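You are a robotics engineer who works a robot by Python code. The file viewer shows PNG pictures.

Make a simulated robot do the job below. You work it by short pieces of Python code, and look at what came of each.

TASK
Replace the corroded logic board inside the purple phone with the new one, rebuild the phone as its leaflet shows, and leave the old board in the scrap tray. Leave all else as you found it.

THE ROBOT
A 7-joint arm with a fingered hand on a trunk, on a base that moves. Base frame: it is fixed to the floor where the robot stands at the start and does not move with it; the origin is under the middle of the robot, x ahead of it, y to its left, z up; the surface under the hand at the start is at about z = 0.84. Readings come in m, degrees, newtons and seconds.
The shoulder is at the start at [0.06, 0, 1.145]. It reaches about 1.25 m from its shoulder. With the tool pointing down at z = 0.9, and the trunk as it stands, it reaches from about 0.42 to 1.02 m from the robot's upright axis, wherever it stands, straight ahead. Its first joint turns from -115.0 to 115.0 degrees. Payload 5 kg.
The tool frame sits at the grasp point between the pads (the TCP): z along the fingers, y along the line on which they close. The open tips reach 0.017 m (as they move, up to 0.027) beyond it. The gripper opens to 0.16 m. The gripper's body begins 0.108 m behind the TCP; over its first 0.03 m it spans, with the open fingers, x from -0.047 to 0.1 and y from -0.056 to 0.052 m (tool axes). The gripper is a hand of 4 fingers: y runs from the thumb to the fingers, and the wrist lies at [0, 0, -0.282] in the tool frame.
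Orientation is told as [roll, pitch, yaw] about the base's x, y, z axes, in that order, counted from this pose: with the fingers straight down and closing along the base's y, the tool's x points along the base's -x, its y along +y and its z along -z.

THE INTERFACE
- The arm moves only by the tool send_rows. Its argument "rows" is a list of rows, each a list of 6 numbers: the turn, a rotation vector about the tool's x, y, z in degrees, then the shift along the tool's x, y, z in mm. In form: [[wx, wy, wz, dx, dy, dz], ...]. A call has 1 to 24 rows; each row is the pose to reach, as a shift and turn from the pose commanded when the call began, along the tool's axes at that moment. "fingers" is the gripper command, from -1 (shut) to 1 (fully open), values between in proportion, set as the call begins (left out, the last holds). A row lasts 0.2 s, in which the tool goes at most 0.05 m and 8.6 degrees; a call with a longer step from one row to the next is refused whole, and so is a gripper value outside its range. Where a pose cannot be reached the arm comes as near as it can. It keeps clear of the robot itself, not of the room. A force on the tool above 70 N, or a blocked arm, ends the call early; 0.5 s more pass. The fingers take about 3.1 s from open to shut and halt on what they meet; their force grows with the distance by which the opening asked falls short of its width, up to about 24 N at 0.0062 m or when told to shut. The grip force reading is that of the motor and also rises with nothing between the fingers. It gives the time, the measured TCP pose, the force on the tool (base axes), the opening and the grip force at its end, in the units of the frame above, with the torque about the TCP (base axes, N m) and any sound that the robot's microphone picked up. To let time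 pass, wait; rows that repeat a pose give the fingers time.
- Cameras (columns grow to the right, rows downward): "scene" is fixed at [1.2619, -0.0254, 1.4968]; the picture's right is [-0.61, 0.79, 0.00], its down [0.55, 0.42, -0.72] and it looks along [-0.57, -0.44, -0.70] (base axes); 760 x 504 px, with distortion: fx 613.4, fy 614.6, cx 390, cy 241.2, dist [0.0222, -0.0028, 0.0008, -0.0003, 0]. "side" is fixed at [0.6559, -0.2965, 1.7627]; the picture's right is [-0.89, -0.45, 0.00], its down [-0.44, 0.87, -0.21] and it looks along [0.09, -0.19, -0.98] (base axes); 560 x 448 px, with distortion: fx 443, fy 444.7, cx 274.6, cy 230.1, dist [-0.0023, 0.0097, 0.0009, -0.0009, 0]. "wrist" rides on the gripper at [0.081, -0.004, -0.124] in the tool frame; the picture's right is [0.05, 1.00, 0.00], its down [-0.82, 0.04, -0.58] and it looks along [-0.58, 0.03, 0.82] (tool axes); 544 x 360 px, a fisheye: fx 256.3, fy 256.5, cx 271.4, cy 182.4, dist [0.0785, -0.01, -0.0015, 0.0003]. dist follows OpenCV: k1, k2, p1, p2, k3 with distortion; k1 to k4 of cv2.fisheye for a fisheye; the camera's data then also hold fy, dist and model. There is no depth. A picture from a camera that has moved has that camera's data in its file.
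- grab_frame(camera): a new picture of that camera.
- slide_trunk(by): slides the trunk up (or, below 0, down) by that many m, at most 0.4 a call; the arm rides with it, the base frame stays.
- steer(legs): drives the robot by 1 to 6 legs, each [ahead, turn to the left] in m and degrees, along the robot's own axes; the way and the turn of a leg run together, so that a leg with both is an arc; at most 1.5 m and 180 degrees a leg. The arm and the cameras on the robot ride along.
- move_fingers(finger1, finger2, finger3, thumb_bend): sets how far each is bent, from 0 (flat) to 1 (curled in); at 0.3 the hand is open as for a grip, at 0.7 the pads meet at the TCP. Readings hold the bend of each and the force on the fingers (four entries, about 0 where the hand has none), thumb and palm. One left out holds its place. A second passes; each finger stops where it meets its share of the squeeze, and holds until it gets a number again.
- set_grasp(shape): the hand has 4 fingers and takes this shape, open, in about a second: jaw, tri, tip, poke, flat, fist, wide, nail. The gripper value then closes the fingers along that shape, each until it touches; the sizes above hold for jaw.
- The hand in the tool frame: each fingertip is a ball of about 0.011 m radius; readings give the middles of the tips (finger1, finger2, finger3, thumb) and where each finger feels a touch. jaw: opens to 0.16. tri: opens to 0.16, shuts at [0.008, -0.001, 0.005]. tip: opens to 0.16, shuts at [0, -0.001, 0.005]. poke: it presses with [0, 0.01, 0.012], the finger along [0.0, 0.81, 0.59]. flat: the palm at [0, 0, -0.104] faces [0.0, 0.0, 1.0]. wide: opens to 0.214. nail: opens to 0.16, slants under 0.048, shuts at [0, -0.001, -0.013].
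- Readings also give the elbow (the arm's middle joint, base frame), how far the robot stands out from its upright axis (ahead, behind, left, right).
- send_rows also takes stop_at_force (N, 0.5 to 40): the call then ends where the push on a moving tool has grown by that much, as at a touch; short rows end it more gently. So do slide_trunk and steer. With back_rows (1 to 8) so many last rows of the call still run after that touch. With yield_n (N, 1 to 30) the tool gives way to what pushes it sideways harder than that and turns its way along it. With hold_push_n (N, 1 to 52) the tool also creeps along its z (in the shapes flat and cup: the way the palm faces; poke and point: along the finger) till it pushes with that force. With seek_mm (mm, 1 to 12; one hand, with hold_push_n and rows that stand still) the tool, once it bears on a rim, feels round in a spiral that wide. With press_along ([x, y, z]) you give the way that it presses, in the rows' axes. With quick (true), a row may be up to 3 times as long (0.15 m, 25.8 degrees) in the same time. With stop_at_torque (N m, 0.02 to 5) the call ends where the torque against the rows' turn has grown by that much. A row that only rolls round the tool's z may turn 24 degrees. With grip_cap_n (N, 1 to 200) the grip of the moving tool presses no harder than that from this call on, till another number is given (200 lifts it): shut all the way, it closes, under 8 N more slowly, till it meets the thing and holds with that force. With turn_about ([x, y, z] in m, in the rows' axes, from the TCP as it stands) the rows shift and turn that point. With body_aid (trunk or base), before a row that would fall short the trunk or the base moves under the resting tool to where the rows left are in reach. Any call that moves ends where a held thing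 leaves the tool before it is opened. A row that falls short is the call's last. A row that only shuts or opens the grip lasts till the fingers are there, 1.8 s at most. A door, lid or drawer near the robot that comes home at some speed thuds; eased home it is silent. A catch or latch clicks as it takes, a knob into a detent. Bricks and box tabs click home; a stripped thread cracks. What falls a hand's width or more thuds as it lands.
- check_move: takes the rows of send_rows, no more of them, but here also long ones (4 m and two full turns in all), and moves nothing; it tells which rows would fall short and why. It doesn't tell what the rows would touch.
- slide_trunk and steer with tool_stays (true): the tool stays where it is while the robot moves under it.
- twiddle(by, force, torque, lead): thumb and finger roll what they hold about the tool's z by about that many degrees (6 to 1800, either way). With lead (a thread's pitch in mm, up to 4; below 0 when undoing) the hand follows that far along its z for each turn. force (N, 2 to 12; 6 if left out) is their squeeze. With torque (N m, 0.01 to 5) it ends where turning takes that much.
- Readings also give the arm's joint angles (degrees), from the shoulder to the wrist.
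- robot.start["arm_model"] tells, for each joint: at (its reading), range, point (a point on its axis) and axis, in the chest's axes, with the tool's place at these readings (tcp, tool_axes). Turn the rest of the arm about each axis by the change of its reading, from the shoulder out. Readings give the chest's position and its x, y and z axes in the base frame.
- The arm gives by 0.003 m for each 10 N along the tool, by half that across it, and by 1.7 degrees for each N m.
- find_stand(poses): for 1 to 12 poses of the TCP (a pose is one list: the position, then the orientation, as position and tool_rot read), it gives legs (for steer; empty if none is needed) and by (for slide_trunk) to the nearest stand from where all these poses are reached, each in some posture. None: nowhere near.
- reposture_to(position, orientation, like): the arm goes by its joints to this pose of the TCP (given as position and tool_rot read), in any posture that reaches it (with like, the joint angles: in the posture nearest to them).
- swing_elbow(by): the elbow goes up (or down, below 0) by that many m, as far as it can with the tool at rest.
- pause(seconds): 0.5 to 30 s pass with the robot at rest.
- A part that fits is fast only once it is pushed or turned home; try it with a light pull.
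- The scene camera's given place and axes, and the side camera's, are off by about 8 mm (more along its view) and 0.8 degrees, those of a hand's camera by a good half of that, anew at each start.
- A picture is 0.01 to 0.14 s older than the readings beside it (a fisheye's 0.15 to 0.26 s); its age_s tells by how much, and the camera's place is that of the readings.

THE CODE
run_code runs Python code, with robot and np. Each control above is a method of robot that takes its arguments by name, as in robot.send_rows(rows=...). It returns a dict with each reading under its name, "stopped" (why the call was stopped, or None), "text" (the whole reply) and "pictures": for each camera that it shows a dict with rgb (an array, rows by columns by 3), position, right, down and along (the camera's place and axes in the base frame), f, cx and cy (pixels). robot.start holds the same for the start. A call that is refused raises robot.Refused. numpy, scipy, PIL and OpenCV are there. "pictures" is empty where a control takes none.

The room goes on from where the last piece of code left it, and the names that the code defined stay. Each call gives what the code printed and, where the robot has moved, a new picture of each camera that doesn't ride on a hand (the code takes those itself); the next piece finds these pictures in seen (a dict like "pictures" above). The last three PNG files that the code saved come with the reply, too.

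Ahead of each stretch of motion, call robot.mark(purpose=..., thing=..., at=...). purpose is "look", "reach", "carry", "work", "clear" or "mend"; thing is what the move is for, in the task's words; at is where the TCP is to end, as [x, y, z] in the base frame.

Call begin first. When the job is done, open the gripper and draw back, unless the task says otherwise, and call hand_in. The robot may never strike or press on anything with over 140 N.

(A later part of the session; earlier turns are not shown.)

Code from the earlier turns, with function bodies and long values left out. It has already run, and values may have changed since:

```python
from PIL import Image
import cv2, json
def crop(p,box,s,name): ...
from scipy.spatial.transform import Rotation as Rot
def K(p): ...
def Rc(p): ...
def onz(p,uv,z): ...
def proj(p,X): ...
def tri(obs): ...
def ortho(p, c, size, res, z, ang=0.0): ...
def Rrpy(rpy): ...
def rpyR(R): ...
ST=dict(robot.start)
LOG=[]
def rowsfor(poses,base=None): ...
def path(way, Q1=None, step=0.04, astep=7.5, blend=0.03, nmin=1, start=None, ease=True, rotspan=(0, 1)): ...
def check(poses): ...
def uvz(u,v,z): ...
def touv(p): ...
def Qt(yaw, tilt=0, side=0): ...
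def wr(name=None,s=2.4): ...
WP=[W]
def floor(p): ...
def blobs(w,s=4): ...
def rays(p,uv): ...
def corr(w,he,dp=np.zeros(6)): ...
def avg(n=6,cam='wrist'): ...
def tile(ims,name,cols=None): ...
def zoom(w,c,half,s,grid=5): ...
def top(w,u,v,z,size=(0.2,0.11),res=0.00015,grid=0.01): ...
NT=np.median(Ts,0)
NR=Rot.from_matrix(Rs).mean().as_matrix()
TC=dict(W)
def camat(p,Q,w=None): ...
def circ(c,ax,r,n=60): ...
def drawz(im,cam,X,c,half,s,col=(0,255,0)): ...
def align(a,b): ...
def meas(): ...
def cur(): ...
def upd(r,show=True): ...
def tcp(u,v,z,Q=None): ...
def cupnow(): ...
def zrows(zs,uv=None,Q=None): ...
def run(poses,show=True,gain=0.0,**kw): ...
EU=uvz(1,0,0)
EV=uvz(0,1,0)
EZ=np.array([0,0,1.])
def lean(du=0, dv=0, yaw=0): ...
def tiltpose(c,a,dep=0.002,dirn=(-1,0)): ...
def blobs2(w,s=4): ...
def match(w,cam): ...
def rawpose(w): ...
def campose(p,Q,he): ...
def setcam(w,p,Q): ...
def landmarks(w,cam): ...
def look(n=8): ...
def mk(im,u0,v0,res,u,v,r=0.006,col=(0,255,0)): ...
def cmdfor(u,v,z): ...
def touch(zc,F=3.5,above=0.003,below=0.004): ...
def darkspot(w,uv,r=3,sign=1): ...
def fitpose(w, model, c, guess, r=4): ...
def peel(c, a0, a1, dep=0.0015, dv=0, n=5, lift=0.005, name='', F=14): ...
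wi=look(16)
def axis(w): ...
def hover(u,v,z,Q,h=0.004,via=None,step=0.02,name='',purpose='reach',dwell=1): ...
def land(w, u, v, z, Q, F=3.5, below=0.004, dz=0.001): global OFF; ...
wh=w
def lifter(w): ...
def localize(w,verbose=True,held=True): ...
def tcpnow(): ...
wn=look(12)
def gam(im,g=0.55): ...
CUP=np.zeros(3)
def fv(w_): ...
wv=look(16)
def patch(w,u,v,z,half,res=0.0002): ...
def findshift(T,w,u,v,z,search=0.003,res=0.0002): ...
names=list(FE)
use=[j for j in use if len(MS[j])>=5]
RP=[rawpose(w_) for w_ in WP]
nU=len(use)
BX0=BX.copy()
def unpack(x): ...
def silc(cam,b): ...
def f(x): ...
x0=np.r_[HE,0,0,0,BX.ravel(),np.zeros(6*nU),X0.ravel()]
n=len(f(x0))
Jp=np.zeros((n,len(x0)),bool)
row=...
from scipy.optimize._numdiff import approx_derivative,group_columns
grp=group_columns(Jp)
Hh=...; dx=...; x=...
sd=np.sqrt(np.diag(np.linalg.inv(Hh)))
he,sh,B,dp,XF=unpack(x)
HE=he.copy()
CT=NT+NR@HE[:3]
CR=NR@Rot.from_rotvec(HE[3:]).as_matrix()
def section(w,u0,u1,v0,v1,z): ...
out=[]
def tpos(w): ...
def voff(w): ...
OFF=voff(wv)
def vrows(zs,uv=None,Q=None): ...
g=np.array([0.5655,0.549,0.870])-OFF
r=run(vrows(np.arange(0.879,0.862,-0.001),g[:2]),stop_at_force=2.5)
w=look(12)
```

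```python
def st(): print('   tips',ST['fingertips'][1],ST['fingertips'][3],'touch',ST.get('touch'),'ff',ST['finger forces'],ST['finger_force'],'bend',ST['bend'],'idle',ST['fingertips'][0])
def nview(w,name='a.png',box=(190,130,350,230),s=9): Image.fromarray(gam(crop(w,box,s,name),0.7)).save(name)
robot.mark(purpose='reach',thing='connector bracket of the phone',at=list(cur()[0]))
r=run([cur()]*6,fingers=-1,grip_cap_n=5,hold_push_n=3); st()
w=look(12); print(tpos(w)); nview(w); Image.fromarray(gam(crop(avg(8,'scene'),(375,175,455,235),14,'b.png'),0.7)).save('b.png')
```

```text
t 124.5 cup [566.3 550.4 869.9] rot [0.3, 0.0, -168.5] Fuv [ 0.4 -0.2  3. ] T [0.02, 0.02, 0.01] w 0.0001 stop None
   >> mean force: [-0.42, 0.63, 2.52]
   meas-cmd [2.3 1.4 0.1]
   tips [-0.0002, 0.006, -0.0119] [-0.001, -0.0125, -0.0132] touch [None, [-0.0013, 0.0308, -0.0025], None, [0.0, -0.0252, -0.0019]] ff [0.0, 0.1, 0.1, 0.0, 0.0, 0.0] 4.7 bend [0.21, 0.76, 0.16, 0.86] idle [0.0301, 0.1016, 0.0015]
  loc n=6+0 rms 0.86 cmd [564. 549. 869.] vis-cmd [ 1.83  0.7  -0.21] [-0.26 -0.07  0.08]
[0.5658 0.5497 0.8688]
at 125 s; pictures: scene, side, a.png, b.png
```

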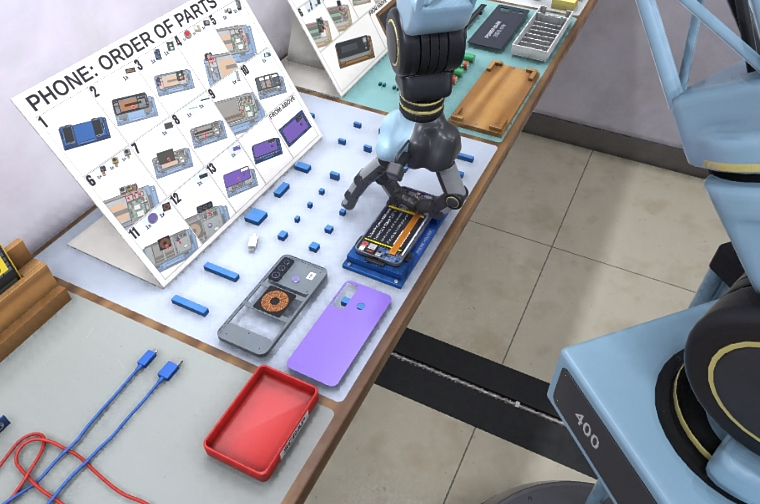

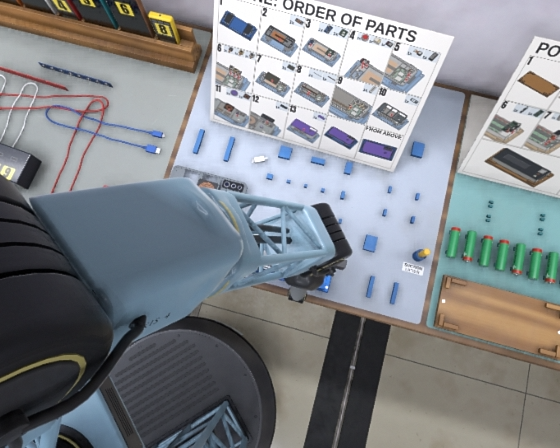

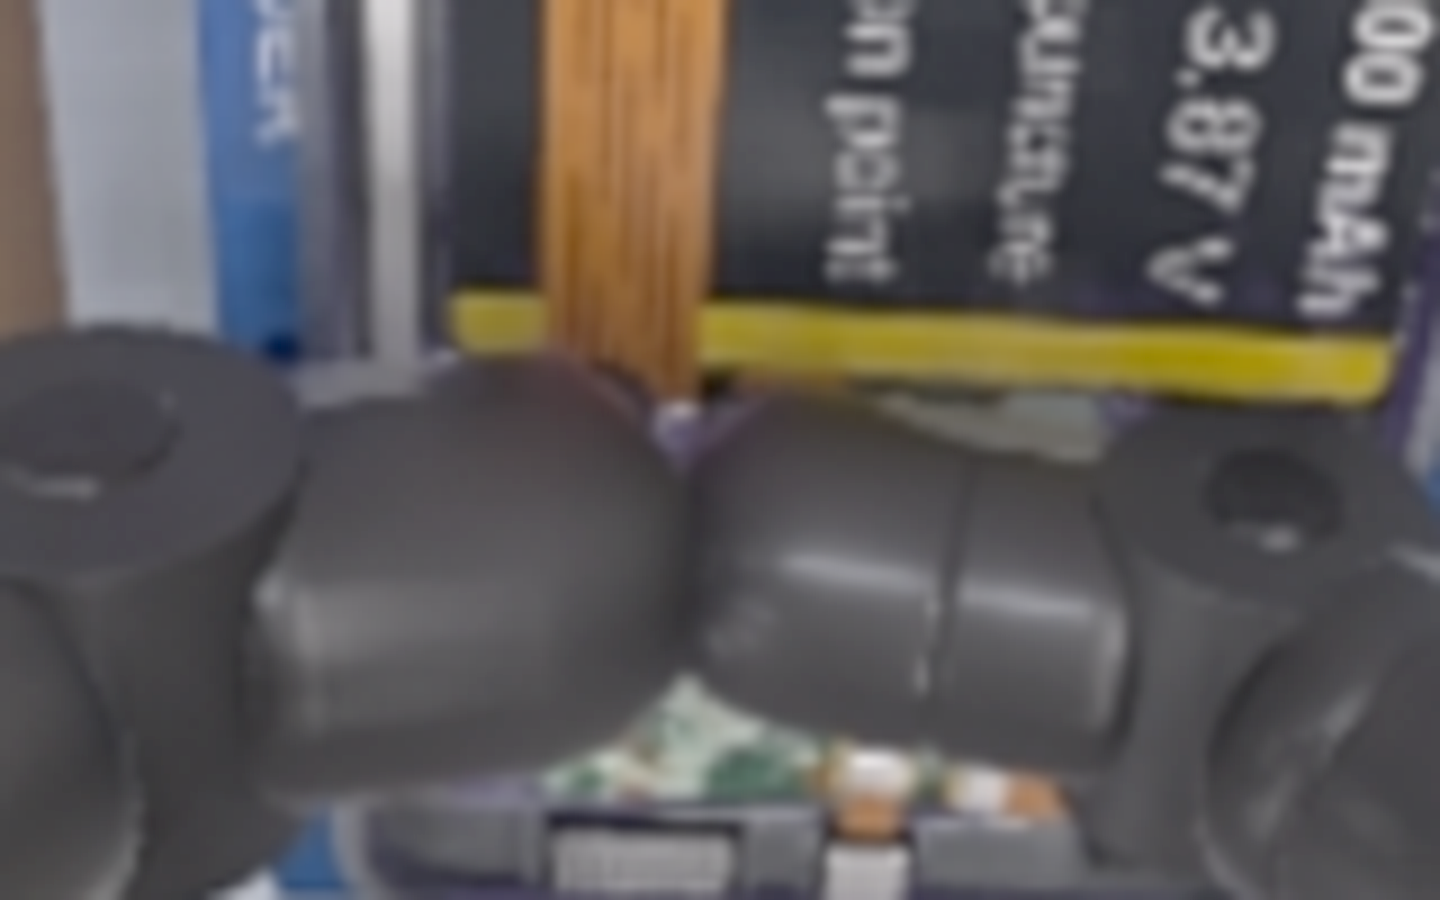

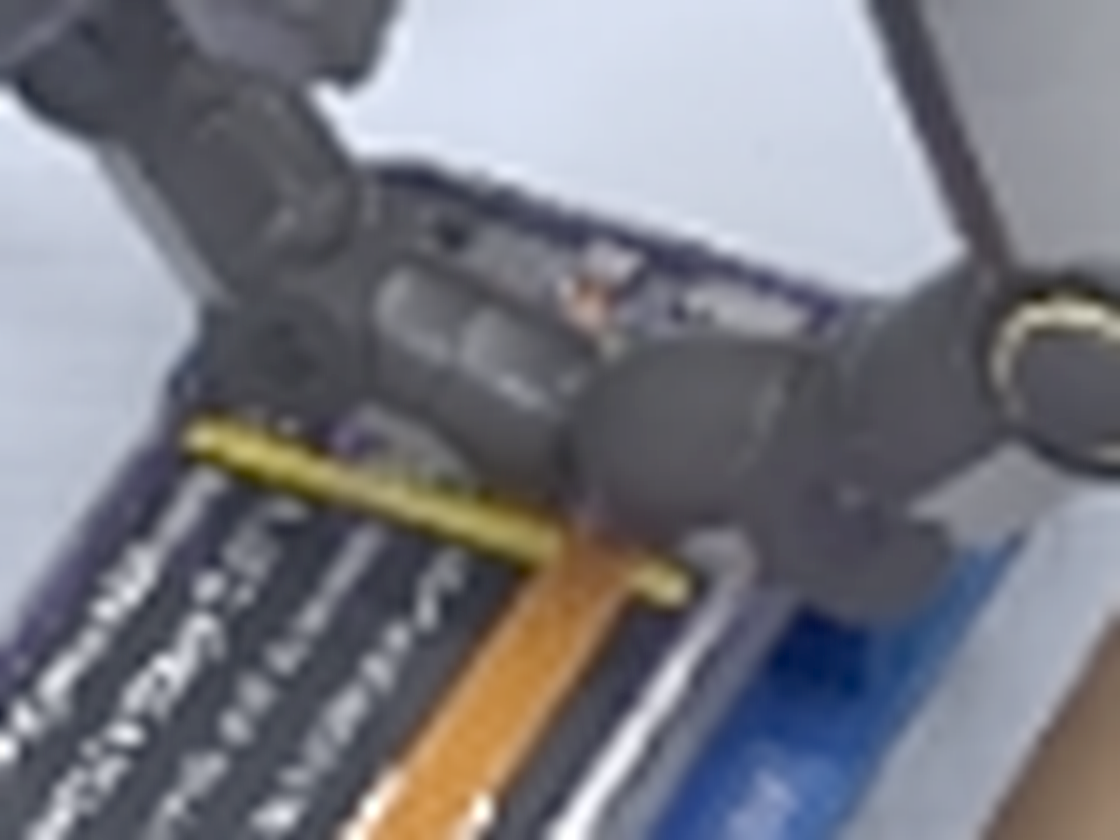

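```python
print(LOG[-1]['text'])
wcl=w
im=gam(zoom(w,(266,190),60,12),0.6); p,Q=w['vis']
for t,r_ in ((ST['fingertips'][1],0.0105),(ST['fingertips'][3],0.0128)):
    X=p+Q@np.array(t); drawz(im,w,circ(X,X-w['position'],r_),(266,190),60,12)
br=np.array([uvz(u,v,0.8718) for u,v in ((0.5612,0.5354),(0.5698,0.5354),(0.5698,0.5626),(0.5612,0.5626),(0.5612,0.5354))]); drawz(im,w,br,(266,190),60,12,(255,0,0))
Image.fromarray(im[300:1200]).save('a.png')
```

```text
clock: 124.5
position: [0.6643, -0.427, 0.8699]
tool_rot: [0.3, 0.0, -168.5]
force: [0.3, 0.3, 3.0]
mean force: [-0.42, 0.63, 2.52]
ft_torque: [0.02, 0.02, 0.01]
width: 0.0001
finger_force: 4.7
shape: nail
bend: [0.21, 0.76, 0.16, 0.86]
finger forces: [0.0, 0.1, 0.1, 0.0, 0.0, 0.0]
fingertips: [[0.0301, 0.1016, 0.0015], [-0.0002, 0.006, -0.0119], [-0.0291, 0.1063, -0.0004], [-0.001, -0.0125, -0.0132]]
joint angles: [68.0, 31.3, -14.0, 124.9, 17.3, 25.3, -49.9]
elbow: [0.8001, -0.2289, 1.5502]
joints allow a turn about the tool's z of: [270.0, -170.0]
trunk travel left (down, up): [-0.5, 0.49]
robot x, y, heading: [0.8174, 0.0931, -32.6]
stands out: [0.31, 0.31, 0.35, 0.634]
chest position: [0.8129, 0.0888, 1.1455]
chest axes: [[0.8418, -0.5398, 0.0003], [0.5398, 0.8418, 0.0034], [-0.0021, -0.0027, 1.0]]
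stops so far: 1
at 125 s; pictures: a.png
```

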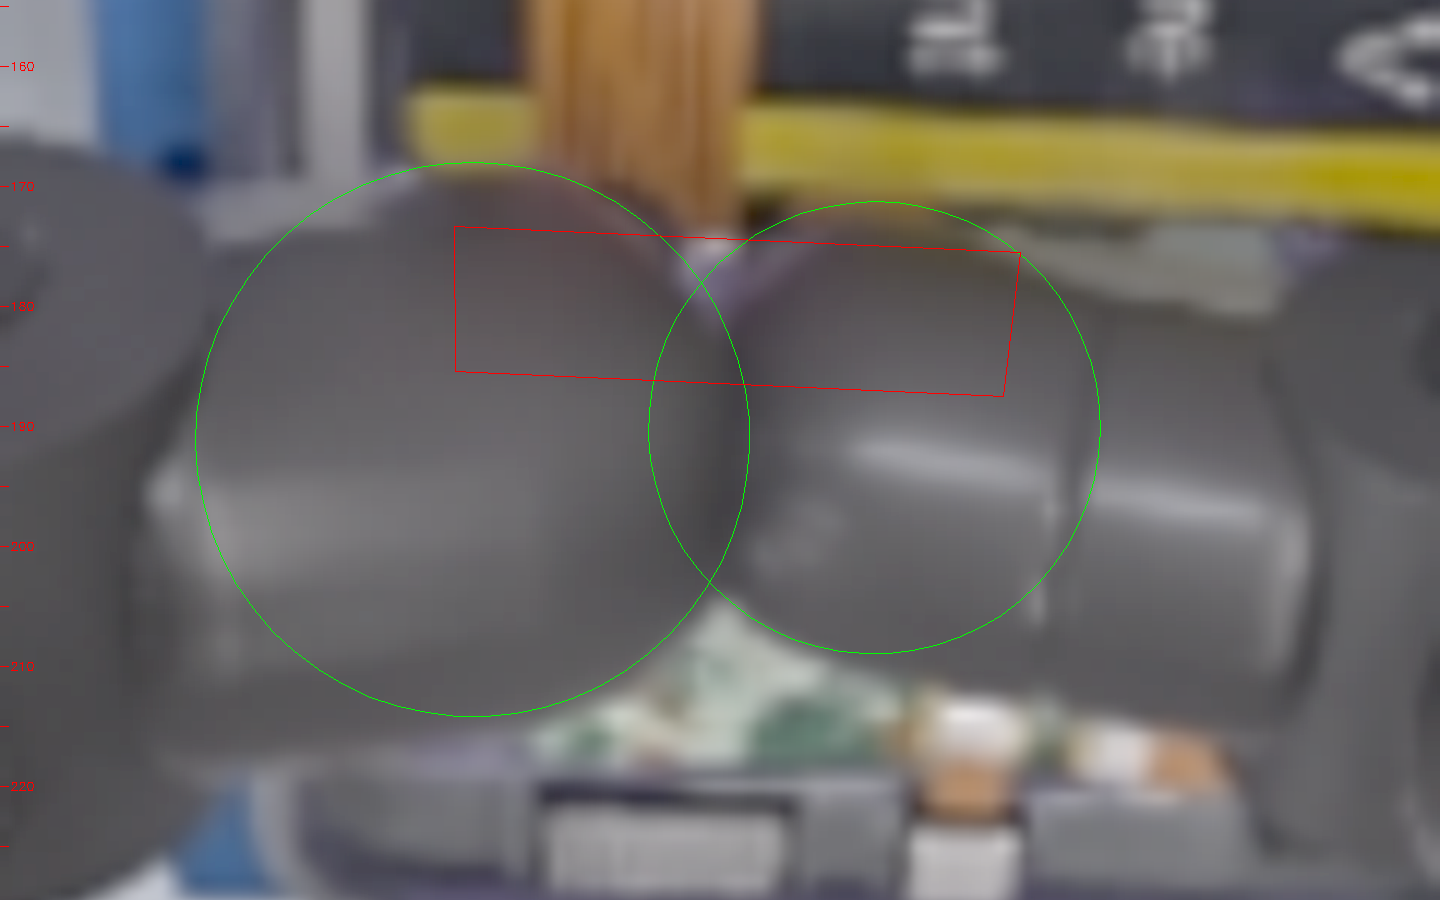

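```python
_upd0=upd
def upd(r,show=True):
    ST['touch']=None; return _upd0(r,show)
c=tcpnow()
robot.mark(purpose='mend',thing='connector bracket of the phone',at=list(uvz(c[0],c[1],0.888)))
run(vrows([0.873,0.883,0.896,0.905]))
upd(robot.set_grasp(shape='tip'))
run(vrows([0.905]*10+[0.903,0.901,0.899,0.897,0.897]),fingers=fv(0.016),grip_cap_n=200); st()
w=look(12); print(tpos(w)); wt0=w; nview(w,box=(190,115,350,215))
```

```text
t 125.8 cup [565.7 548.1 902.7] rot [0.4, 0.0, -168.5] Fuv [-0.6  0.3  0.2] T [0.01, 0.02, -0.01] w 0.0001 stop None
   meas-cmd [ 1.7 -0.9 -2.3]
t 126.7 cup [565.7 548.  902.5] rot [0.3, 0.0, -168.5] Fuv [-0.8 -0.2 -1.2] T [-0.02, 0.01, -0.02] w 0.1592 stop None
t 132.6 cup [565.9 549.9 895.5] rot [0.3, 0.0, -168.5] Fuv [-0.4 -0.3 -0.5] T [0.0, 0.03, -0.06] w 0.017 stop None
   meas-cmd [ 1.9  0.9 -1.5]
   tips [-0.0004, 0.0173, 0.0058] [-0.0001, -0.0205, 0.0037] touch None ff [0.0, 0.0, 0.0, 0.1, 0.0, 0.0] 0.0 bend [0.03, 0.66, 0.01, 0.65] idle [0.0298, 0.1224, -0.0128]
  loc n=10+0 rms 1.10 cmd [564. 549. 897.] vis-cmd [ 1.9   0.93 -0.03] [-0.42 -0.05  0.09]
[0.5659 0.5499 0.897 ]
at 133 s; pictures: scene, side, a.png
```

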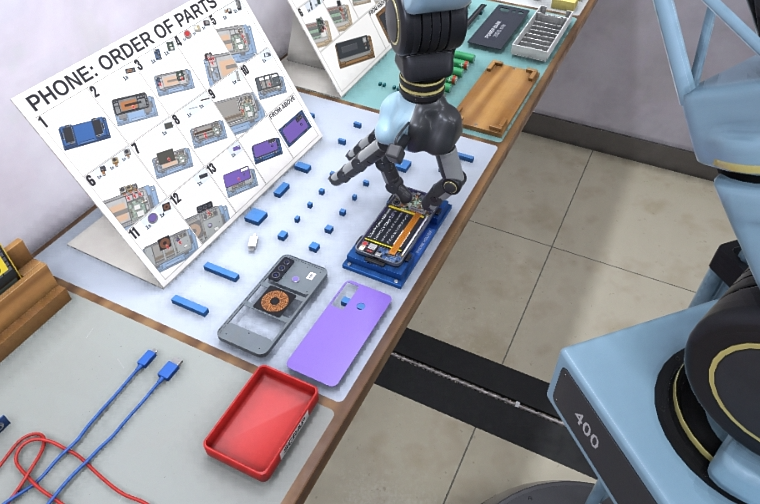

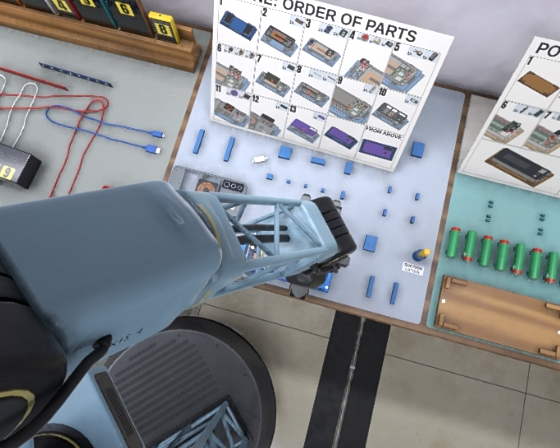

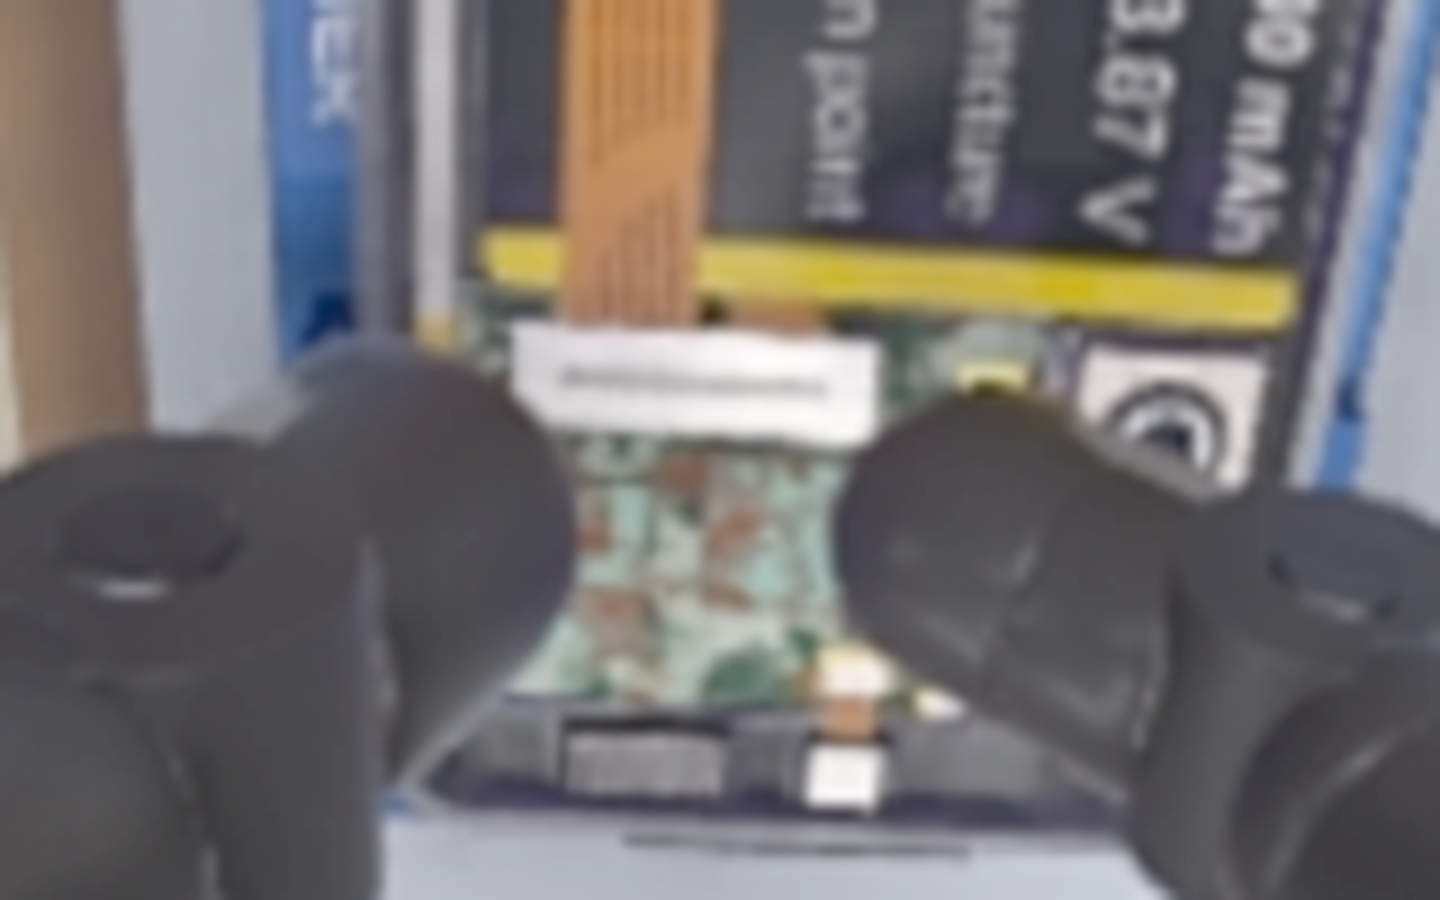

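```python
OFF=voff(w); g=np.array([0.564,0.5508,0.888])-OFF
robot.mark(purpose='reach',thing='connector bracket of the phone',at=list(uvz(*g)))
r=run(vrows(np.arange(0.8955,0.880,-0.001),g[:2]),stop_at_force=2.5); st()
w=look(12); print(tpos(w)); nview(w,box=(190,115,350,215))
def wtouch(w):
    p,Q=w['vis']
    for t in (ST['touch'] or []):
        if t: print('    contact',(touv(p+Q@np.array(t))*1000).round(1))
wtouch(w)
```

```text
t 135.4 cup [563.  549.7 887.5] rot [0.2, 0.0, -168.5] Fuv [-0.1 -0.1  1.9] T [0.07, 0.01, 0.03] w 0.0151 stop stopped in row 11: the force on the tool changed by as much as was asked; the commanded pose now lies on the row's line, as far along as the tool got
   >> stopped in row 11: the force on the tool changed by as much as was asked; the commanded pose now lies on the row's line, as far along as the tool got
   tips [-0.0004, 0.0173, 0.0058] [-0.0002, -0.0202, 0.0045] touch [None, None, None, [0.0029, -0.0238, 0.018]] ff [0.0, 0.0, 0.0, 0.1, 3.6, 0.0] 0.0 bend [0.03, 0.66, 0.01, 0.66] idle [0.0298, 0.1224, -0.0128]
  loc n=9+0 rms 0.86 cmd [562.1 549.9 887.5] vis-cmd [ 1.47  0.63 -0.75] [-0.23 -0.1   0.1 ]
[0.5636 0.5505 0.8867]
    contact [566.4 526.8 868.6]
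at 135 s; pictures: scene, side, a.png
```

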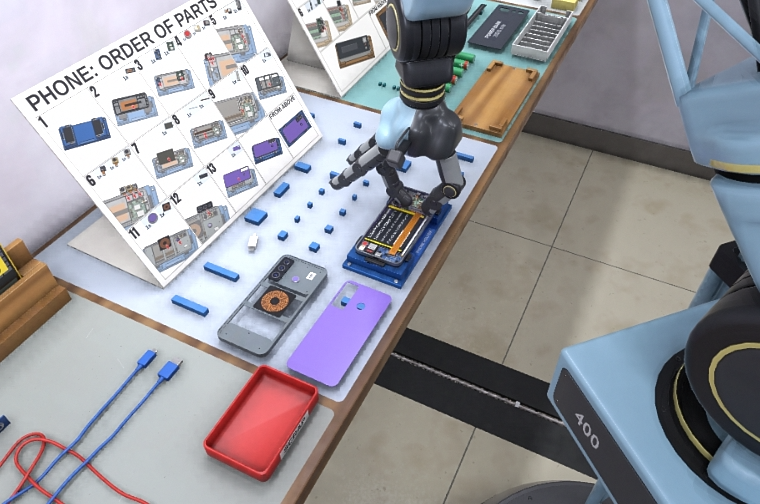

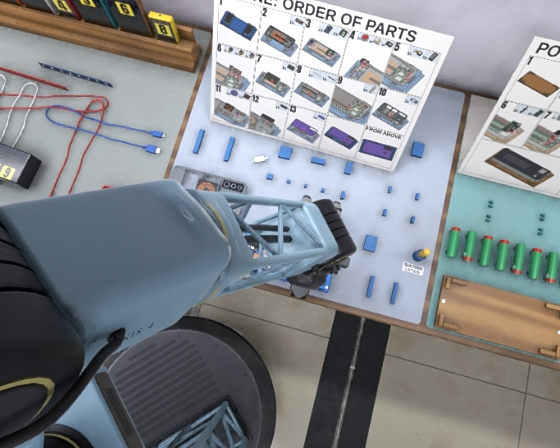

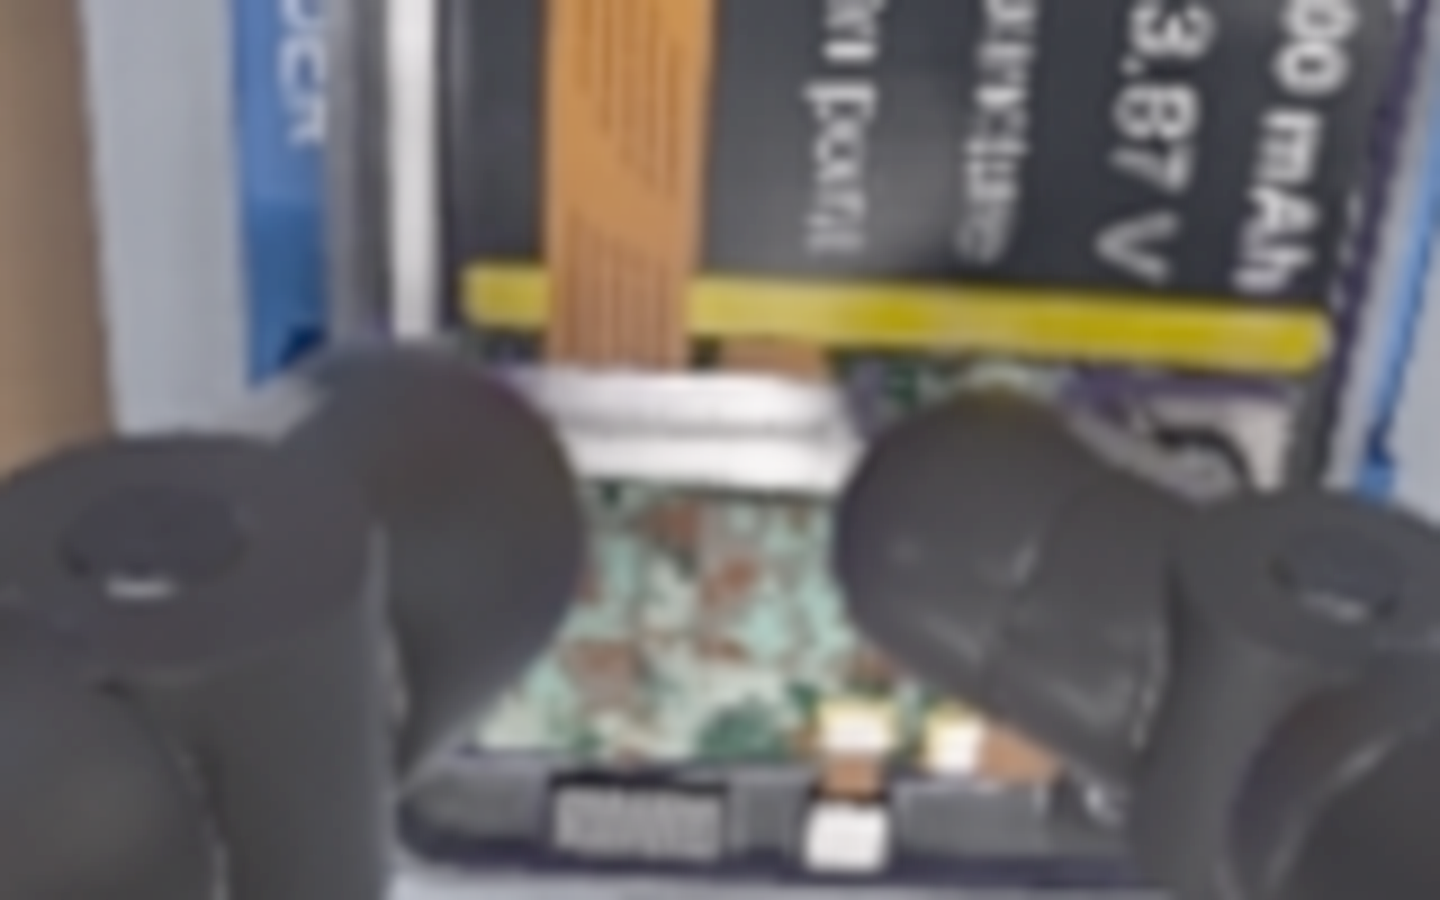

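```python
w=look(10); print(tpos(w)*1000, voff(w)*1000)
nview(w,'a.png',(170,110,370,260),7)
Image.fromarray(gam(w['rgb'].astype(np.uint8),0.7)).resize((1088,720),Image.LANCZOS).save('b.png')
Image.fromarray(gam(top(wv,0.56,0.56,0.871,(0.1,0.09),0.0001),0.7)).save('c.png')
```

```text
loc n=9+0 rms 0.84 cmd [562.1 549.9 887.5] vis-cmd [ 1.48  0.63 -0.75] [-0.23 -0.09  0.1 ]
[563.5804 550.5008 886.7524] [ 1.4761  0.6281 -0.7476]
at 135 s; pictures: a.png, b.png, c.png
```

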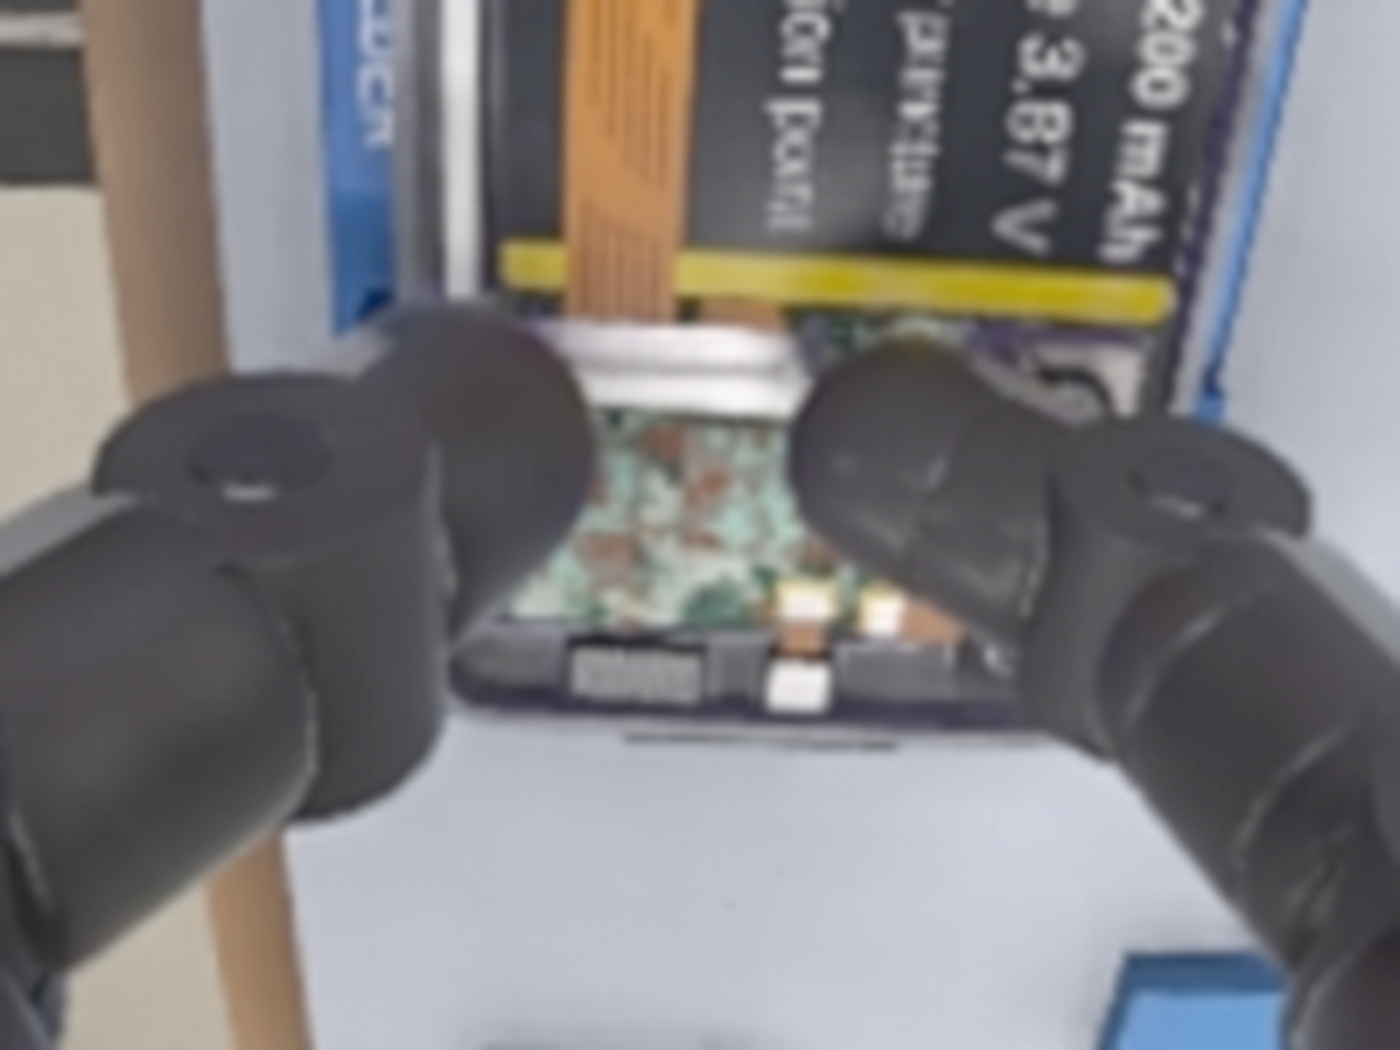

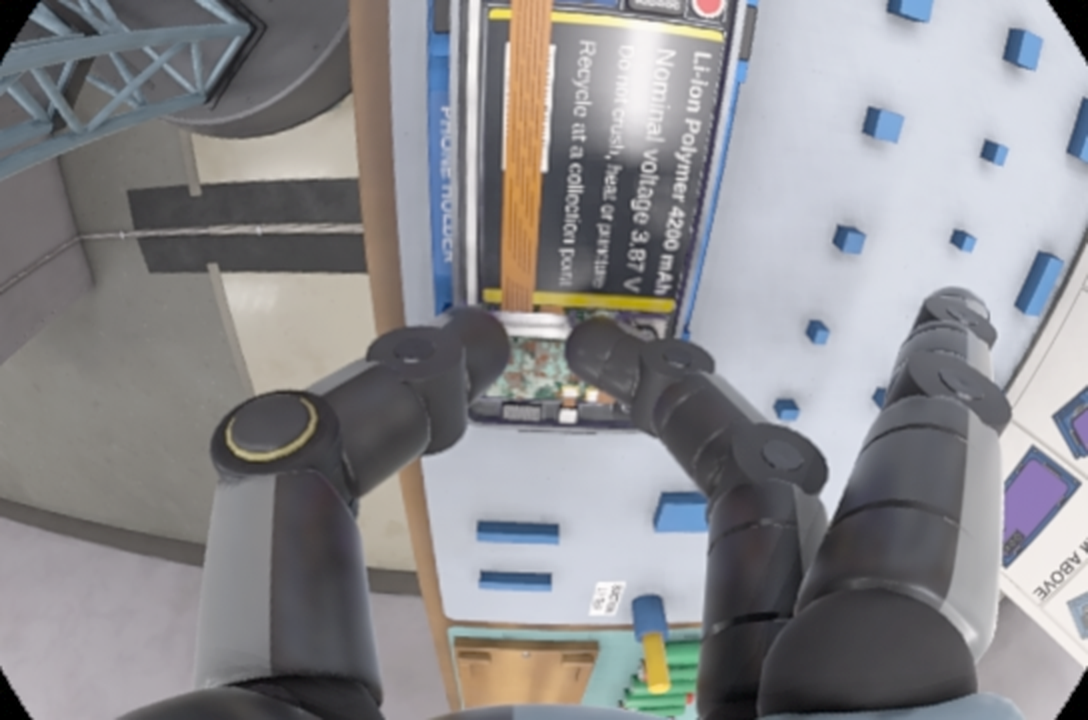

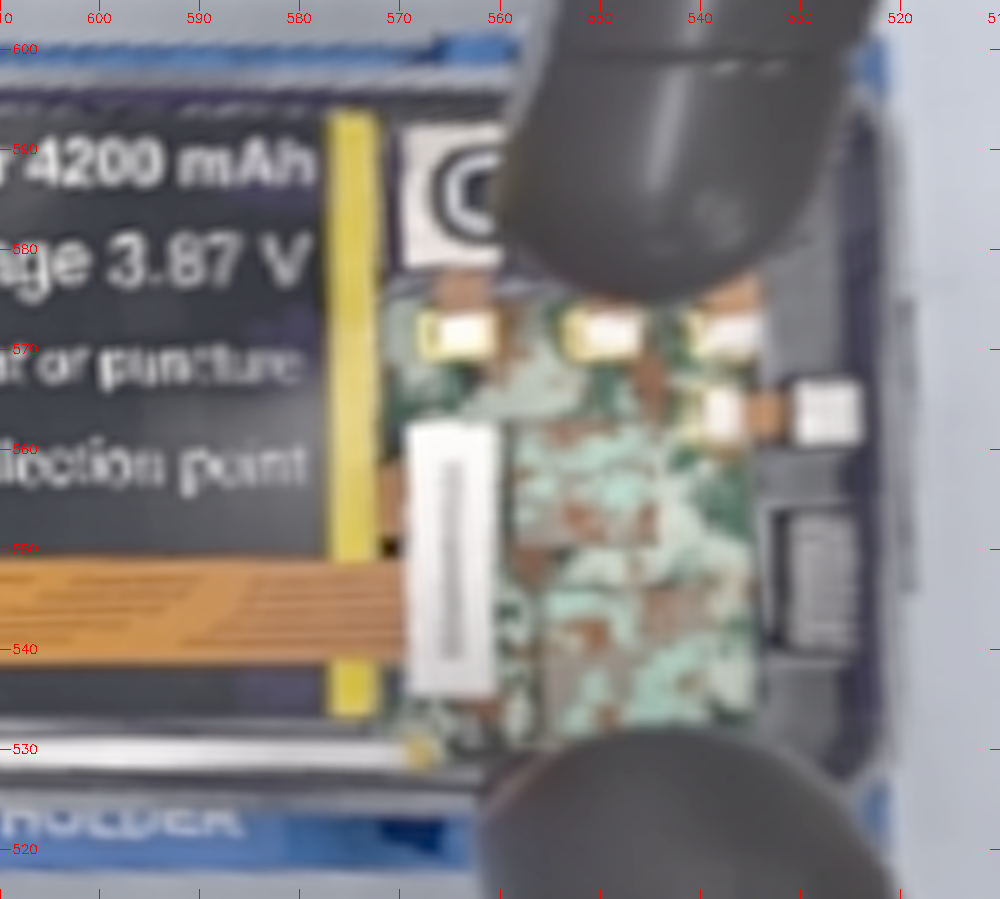

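```python
print(len(LOG), type(LOG[-1]))
for r in LOG[-22:]:
    try:
        print(r['clock'],r['shape'],'w',r['width'],'pos',(touv(np.array(r['position']))*1000).round(1),'F',r['force'],'ff',r['finger forces'],'bend',r['bend'],'\n    tips',r['fingertips'][1],r['fingertips'][3],'touch',r.get('touch'))
    except Exception as e: print(e, list(r.keys()) if hasattr(r,'keys') else r)
print(robot.start.keys())
```

```text
62 <class 'dict'>
86.3 tip w 0.0082 pos [780.6 659.6 908.8] F [0.2, -0.3, 0.2] ff [0.0, 14.8, 0.1, 0.0, 14.7, 0.0] bend [0.27, 0.68, 0.28, 0.68] 
    tips [0.0003, 0.0151, 0.0065] [-0.0003, -0.0149, 0.0044] touch [None, [0.0017, 0.0066, 0.0054], None, [0.0023, -0.0061, 0.0041]]
89.0 tip w 0.0082 pos [559.7 590.7 935.6] F [0.1, 0.2, 0.4] ff [0.0, 14.6, 0.0, 0.0, 14.5, 0.0] bend [0.27, 0.69, 0.28, 0.68] 
    tips [0.0003, 0.0151, 0.0065] [-0.0003, -0.0149, 0.0044] touch [None, [0.0016, 0.0072, 0.0051], None, [0.0019, -0.0052, 0.0038]]
90.2 tip w 0.0082 pos [565.4 548.  924.8] F [0.3, -1.2, -0.7] ff [0.0, 14.6, 0.1, 0.0, 14.5, 0.0] bend [0.27, 0.69, 0.28, 0.68] 
    tips [0.0003, 0.0151, 0.0065] [-0.0003, -0.0149, 0.0044] touch [None, [0.0011, 0.0069, 0.0055], None, [0.0031, -0.0061, 0.0041]]
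92.1 tip w 0.0082 pos [562.5 546.7 918.7] F [1.5, -0.2, 2.3] ff [0.0, 15.0, 0.0, 0.0, 14.8, 0.0] bend [0.27, 0.69, 0.28, 0.68] 
    tips [0.0003, 0.0151, 0.0065] [-0.0003, -0.0149, 0.0044] touch [None, [0.0024, 0.0076, 0.0043], None, [0.002, -0.0055, 0.0039]]
94.5 tip w 0.0082 pos [564.3 547.2 925.7] F [0.0, 0.2, -1.5] ff [0.0, 14.7, 0.0, 0.1, 14.7, 0.0] bend [0.27, 0.69, 0.28, 0.68] 
    tips [0.0003, 0.0151, 0.0065] [-0.0003, -0.0149, 0.0044] touch [None, [0.0023, 0.0066, 0.0055], None, [0.0025, -0.0054, 0.0038]]
96.2 tip w 0.0083 pos [563.7 547.6 918.2] F [0.8, -1.4, 6.4] ff [0.0, 16.2, 0.1, 0.0, 16.2, 0.0] bend [0.27, 0.69, 0.28, 0.68] 
    tips [0.0003, 0.0151, 0.0065] [-0.0003, -0.0149, 0.0044] touch [None, [0.0026, 0.0068, 0.0053], None, [0.0017, -0.0057, 0.0036]]
97.4 tip w 0.0083 pos [565.7 548.7 922.1] F [0.6, 0.0, 0.6] ff [0.0, 15.2, 0.0, 0.2, 15.1, 0.1] bend [0.27, 0.69, 0.28, 0.68] 
    tips [0.0003, 0.0151, 0.0065] [-0.0003, -0.0149, 0.0044] touch [None, [0.0022, 0.0076, 0.0048], None, [0.0021, -0.0055, 0.0044]]
100.1 tip w 0.0083 pos [339.1 634.3 930.9] F [0.8, -0.5, 0.5] ff [0.0, 15.0, 0.0, 0.1, 15.0, 0.0] bend [0.27, 0.69, 0.28, 0.68] 
    tips [0.0003, 0.0151, 0.0065] [-0.0003, -0.0149, 0.0044] touch [None, [0.0022, 0.0065, 0.0048], None, [0.0021, -0.0055, 0.0039]]
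101.8 tip w 0.0083 pos [338.3 634.2 915.2] F [0.4, 0.0, 1.7] ff [0.0, 15.5, 0.1, 0.1, 15.7, 0.1] bend [0.27, 0.69, 0.28, 0.68] 
    tips [0.0003, 0.0151, 0.0065] [-0.0003, -0.0149, 0.0044] touch [None, [0.0022, 0.0063, 0.0045], None, [0.002, -0.0057, 0.0037]]
102.6 tip w 0.0083 pos [340.  634.8 915.9] F [-0.4, 0.1, 0.1] ff [0.1, 15.4, 0.0, 0.1, 15.4, 0.0] bend [0.27, 0.69, 0.28, 0.68] 
    tips [0.0003, 0.0151, 0.0065] [-0.0003, -0.0149, 0.0044] touch [None, [0.0019, 0.0074, 0.0055], None, [0.0021, -0.0053, 0.0036]]
104.6 tip w 0.0083 pos [340.  636.7 892.3] F [0.2, -0.2, -0.5] ff [0.0, 15.4, 0.0, 0.0, 15.5, 0.0] bend [0.27, 0.69, 0.28, 0.68] 
    tips [0.0003, 0.0151, 0.0065] [-0.0003, -0.0149, 0.0044] touch [None, [0.002, 0.007, 0.0049], None, [0.0018, -0.0057, 0.0043]]
107.7 tip w 0.029 pos [339.5 636.2 940.9] F [0.1, -0.2, 0.4] ff [0.0, 0.0, 0.1, 0.0, 0.1, 0.0] bend [0.02, 0.63, 0.02, 0.63] 
    tips [0.0004, 0.0254, 0.0062] [0.0004, -0.0275, 0.0042] touch None
108.6 nail w 0.1599 pos [339.1 635.8 941.3] F [0.2, 0.1, 0.1] ff [0.1, 0.0, 0.1, 0.1, 0.0, 0.1] bend [0.02, 0.31, 0.02, 0.31] 
    tips [0.0, 0.0889, 0.0075] [0.0003, -0.089, 0.0061] touch None
112.1 nail w 0.0197 pos [564.3 575.2 902.5] F [-0.2, 0.2, -0.1] ff [0.1, 0.1, 0.1, 0.0, 0.0, 0.0] bend [0.01, 0.72, 0.03, 0.55] 
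    tips [0.0001, 0.0176, -0.0137] [0.0004, -0.0233, -0.0134] touch None
117.1 nail w 0.0301 pos [567.2 552.7 887. ] F [-0.3, 0.0, -0.5] ff [0.0, 0.0, 0.0, 0.0, 0.0, 0.1] bend [0.01, 0.67, 0.02, 0.52] 
    tips [0.0005, 0.0265, -0.0123] [-0.0002, -0.0291, -0.0144] touch None
118.0 nail w 0.0347 pos [565.3 550.4 878.5] F [0.4, -0.2, -0.6] ff [0.0, 0.0, 0.0, 0.0, 0.0, 0.0] bend [0.01, 0.66, 0.02, 0.51] 
    tips [-0.0006, 0.0294, -0.0124] [0.0003, -0.03, -0.0139] touch None
121.2 nail w 0.0351 pos [565.9 549.6 868.9] F [-0.1, 0.3, 0.6] ff [0.1, 0.7, 0.1, 0.0, 0.5, 0.0] bend [0.01, 0.66, 0.02, 0.51] 
    tips [-0.0006, 0.0294, -0.0124] [0.0003, -0.03, -0.0139] touch [None, [-0.0013, 0.0308, -0.0025], None, [0.0, -0.0252, -0.0019]]
124.5 nail w 0.0001 pos [566.3 550.4 869.9] F [0.3, 0.3, 3.0] ff [0.0, 0.1, 0.1, 0.0, 0.0, 0.0] bend [0.21, 0.76, 0.16, 0.86] 
    tips [-0.0002, 0.006, -0.0119] [-0.001, -0.0125, -0.0132] touch None
125.8 nail w 0.0001 pos [565.7 548.1 902.7] F [-0.5, -0.4, 0.2] ff [0.0, 0.0, 0.0, 0.0, 0.0, 0.0] bend [0.23, 0.76, 0.16, 0.86] 
    tips [-0.0002, 0.006, -0.0119] [-0.001, -0.0125, -0.0132] touch None
126.7 tip w 0.1592 pos [565.7 548.  902.5] F [-0.8, 0.0, -1.2] ff [0.1, 0.0, 0.0, 0.0, 0.1, 0.0] bend [0.03, 0.31, 0.02, 0.32] 
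    tips [0.0003, 0.0881, 0.007] [0.0, -0.0886, 0.0054] touch None
132.6 tip w 0.017 pos [565.9 549.9 895.5] F [-0.4, 0.2, -0.5] ff [0.0, 0.0, 0.0, 0.1, 0.0, 0.0] bend [0.03, 0.66, 0.01, 0.65] 
    tips [-0.0004, 0.0173, 0.0058] [-0.0001, -0.0205, 0.0037] touch None
135.4 tip w 0.0151 pos [563.  549.7 887.5] F [-0.1, 0.1, 1.9] ff [0.0, 0.0, 0.0, 0.1, 3.6, 0.0] bend [0.03, 0.66, 0.01, 0.66] 
    tips [-0.0004, 0.0173, 0.0058] [-0.0002, -0.0202, 0.0045] touch [None, None, None, [0.0029, -0.0238, 0.018]]
dict_keys(['stopped', 'text', 'clock', 'position', 'tool_rot', 'force', 'ft_torque', 'width', 'finger_force', 'shape', 'bend', 'finger forces', 'fingertips', 'joint angles', 'elbow', 'trunk travel left (down, up)', 'robot x, y, heading', 'stands out', 'chest position', 'chest axes', 'pictures', 'arm_model'])
at 135 s; pictures: none, as the robot has not moved
```

```python
print(len(WP)); 
for i,p in enumerate(WP[-10:]): print(len(WP)-10+i,(touv(p['tcp'][0])*1000).round(1))
print(TC.keys())
ims=[gam(crop(p,(120,110,420,290),3,'x.png'),0.6) for p in WP[-6:]]
Image.fromarray(np.vstack([np.hstack(ims[i:i+2]) for i in (0,2,4)])).save('a.png')
```

```text
56
46 [341.6 636.7 892.7]
47 [341.6 636.7 942.7]
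48 [341.6 636.7 942.7]
49 [567.5 575.  905. ]
50 [566. 552. 888.]
51 [564.  549.  868.9]
52 [564. 549. 869.]
53 [564. 549. 897.]
54 [562.1 549.9 887.5]
55 [562.1 549.9 887.5]
dict_keys(['position', 'right', 'down', 'along', 'f', 'cx', 'cy', 'fy', 'dist', 'model', 'age_s', 'rgb', 'tcp'])
at 135 s; pictures: x.png, a.png
```

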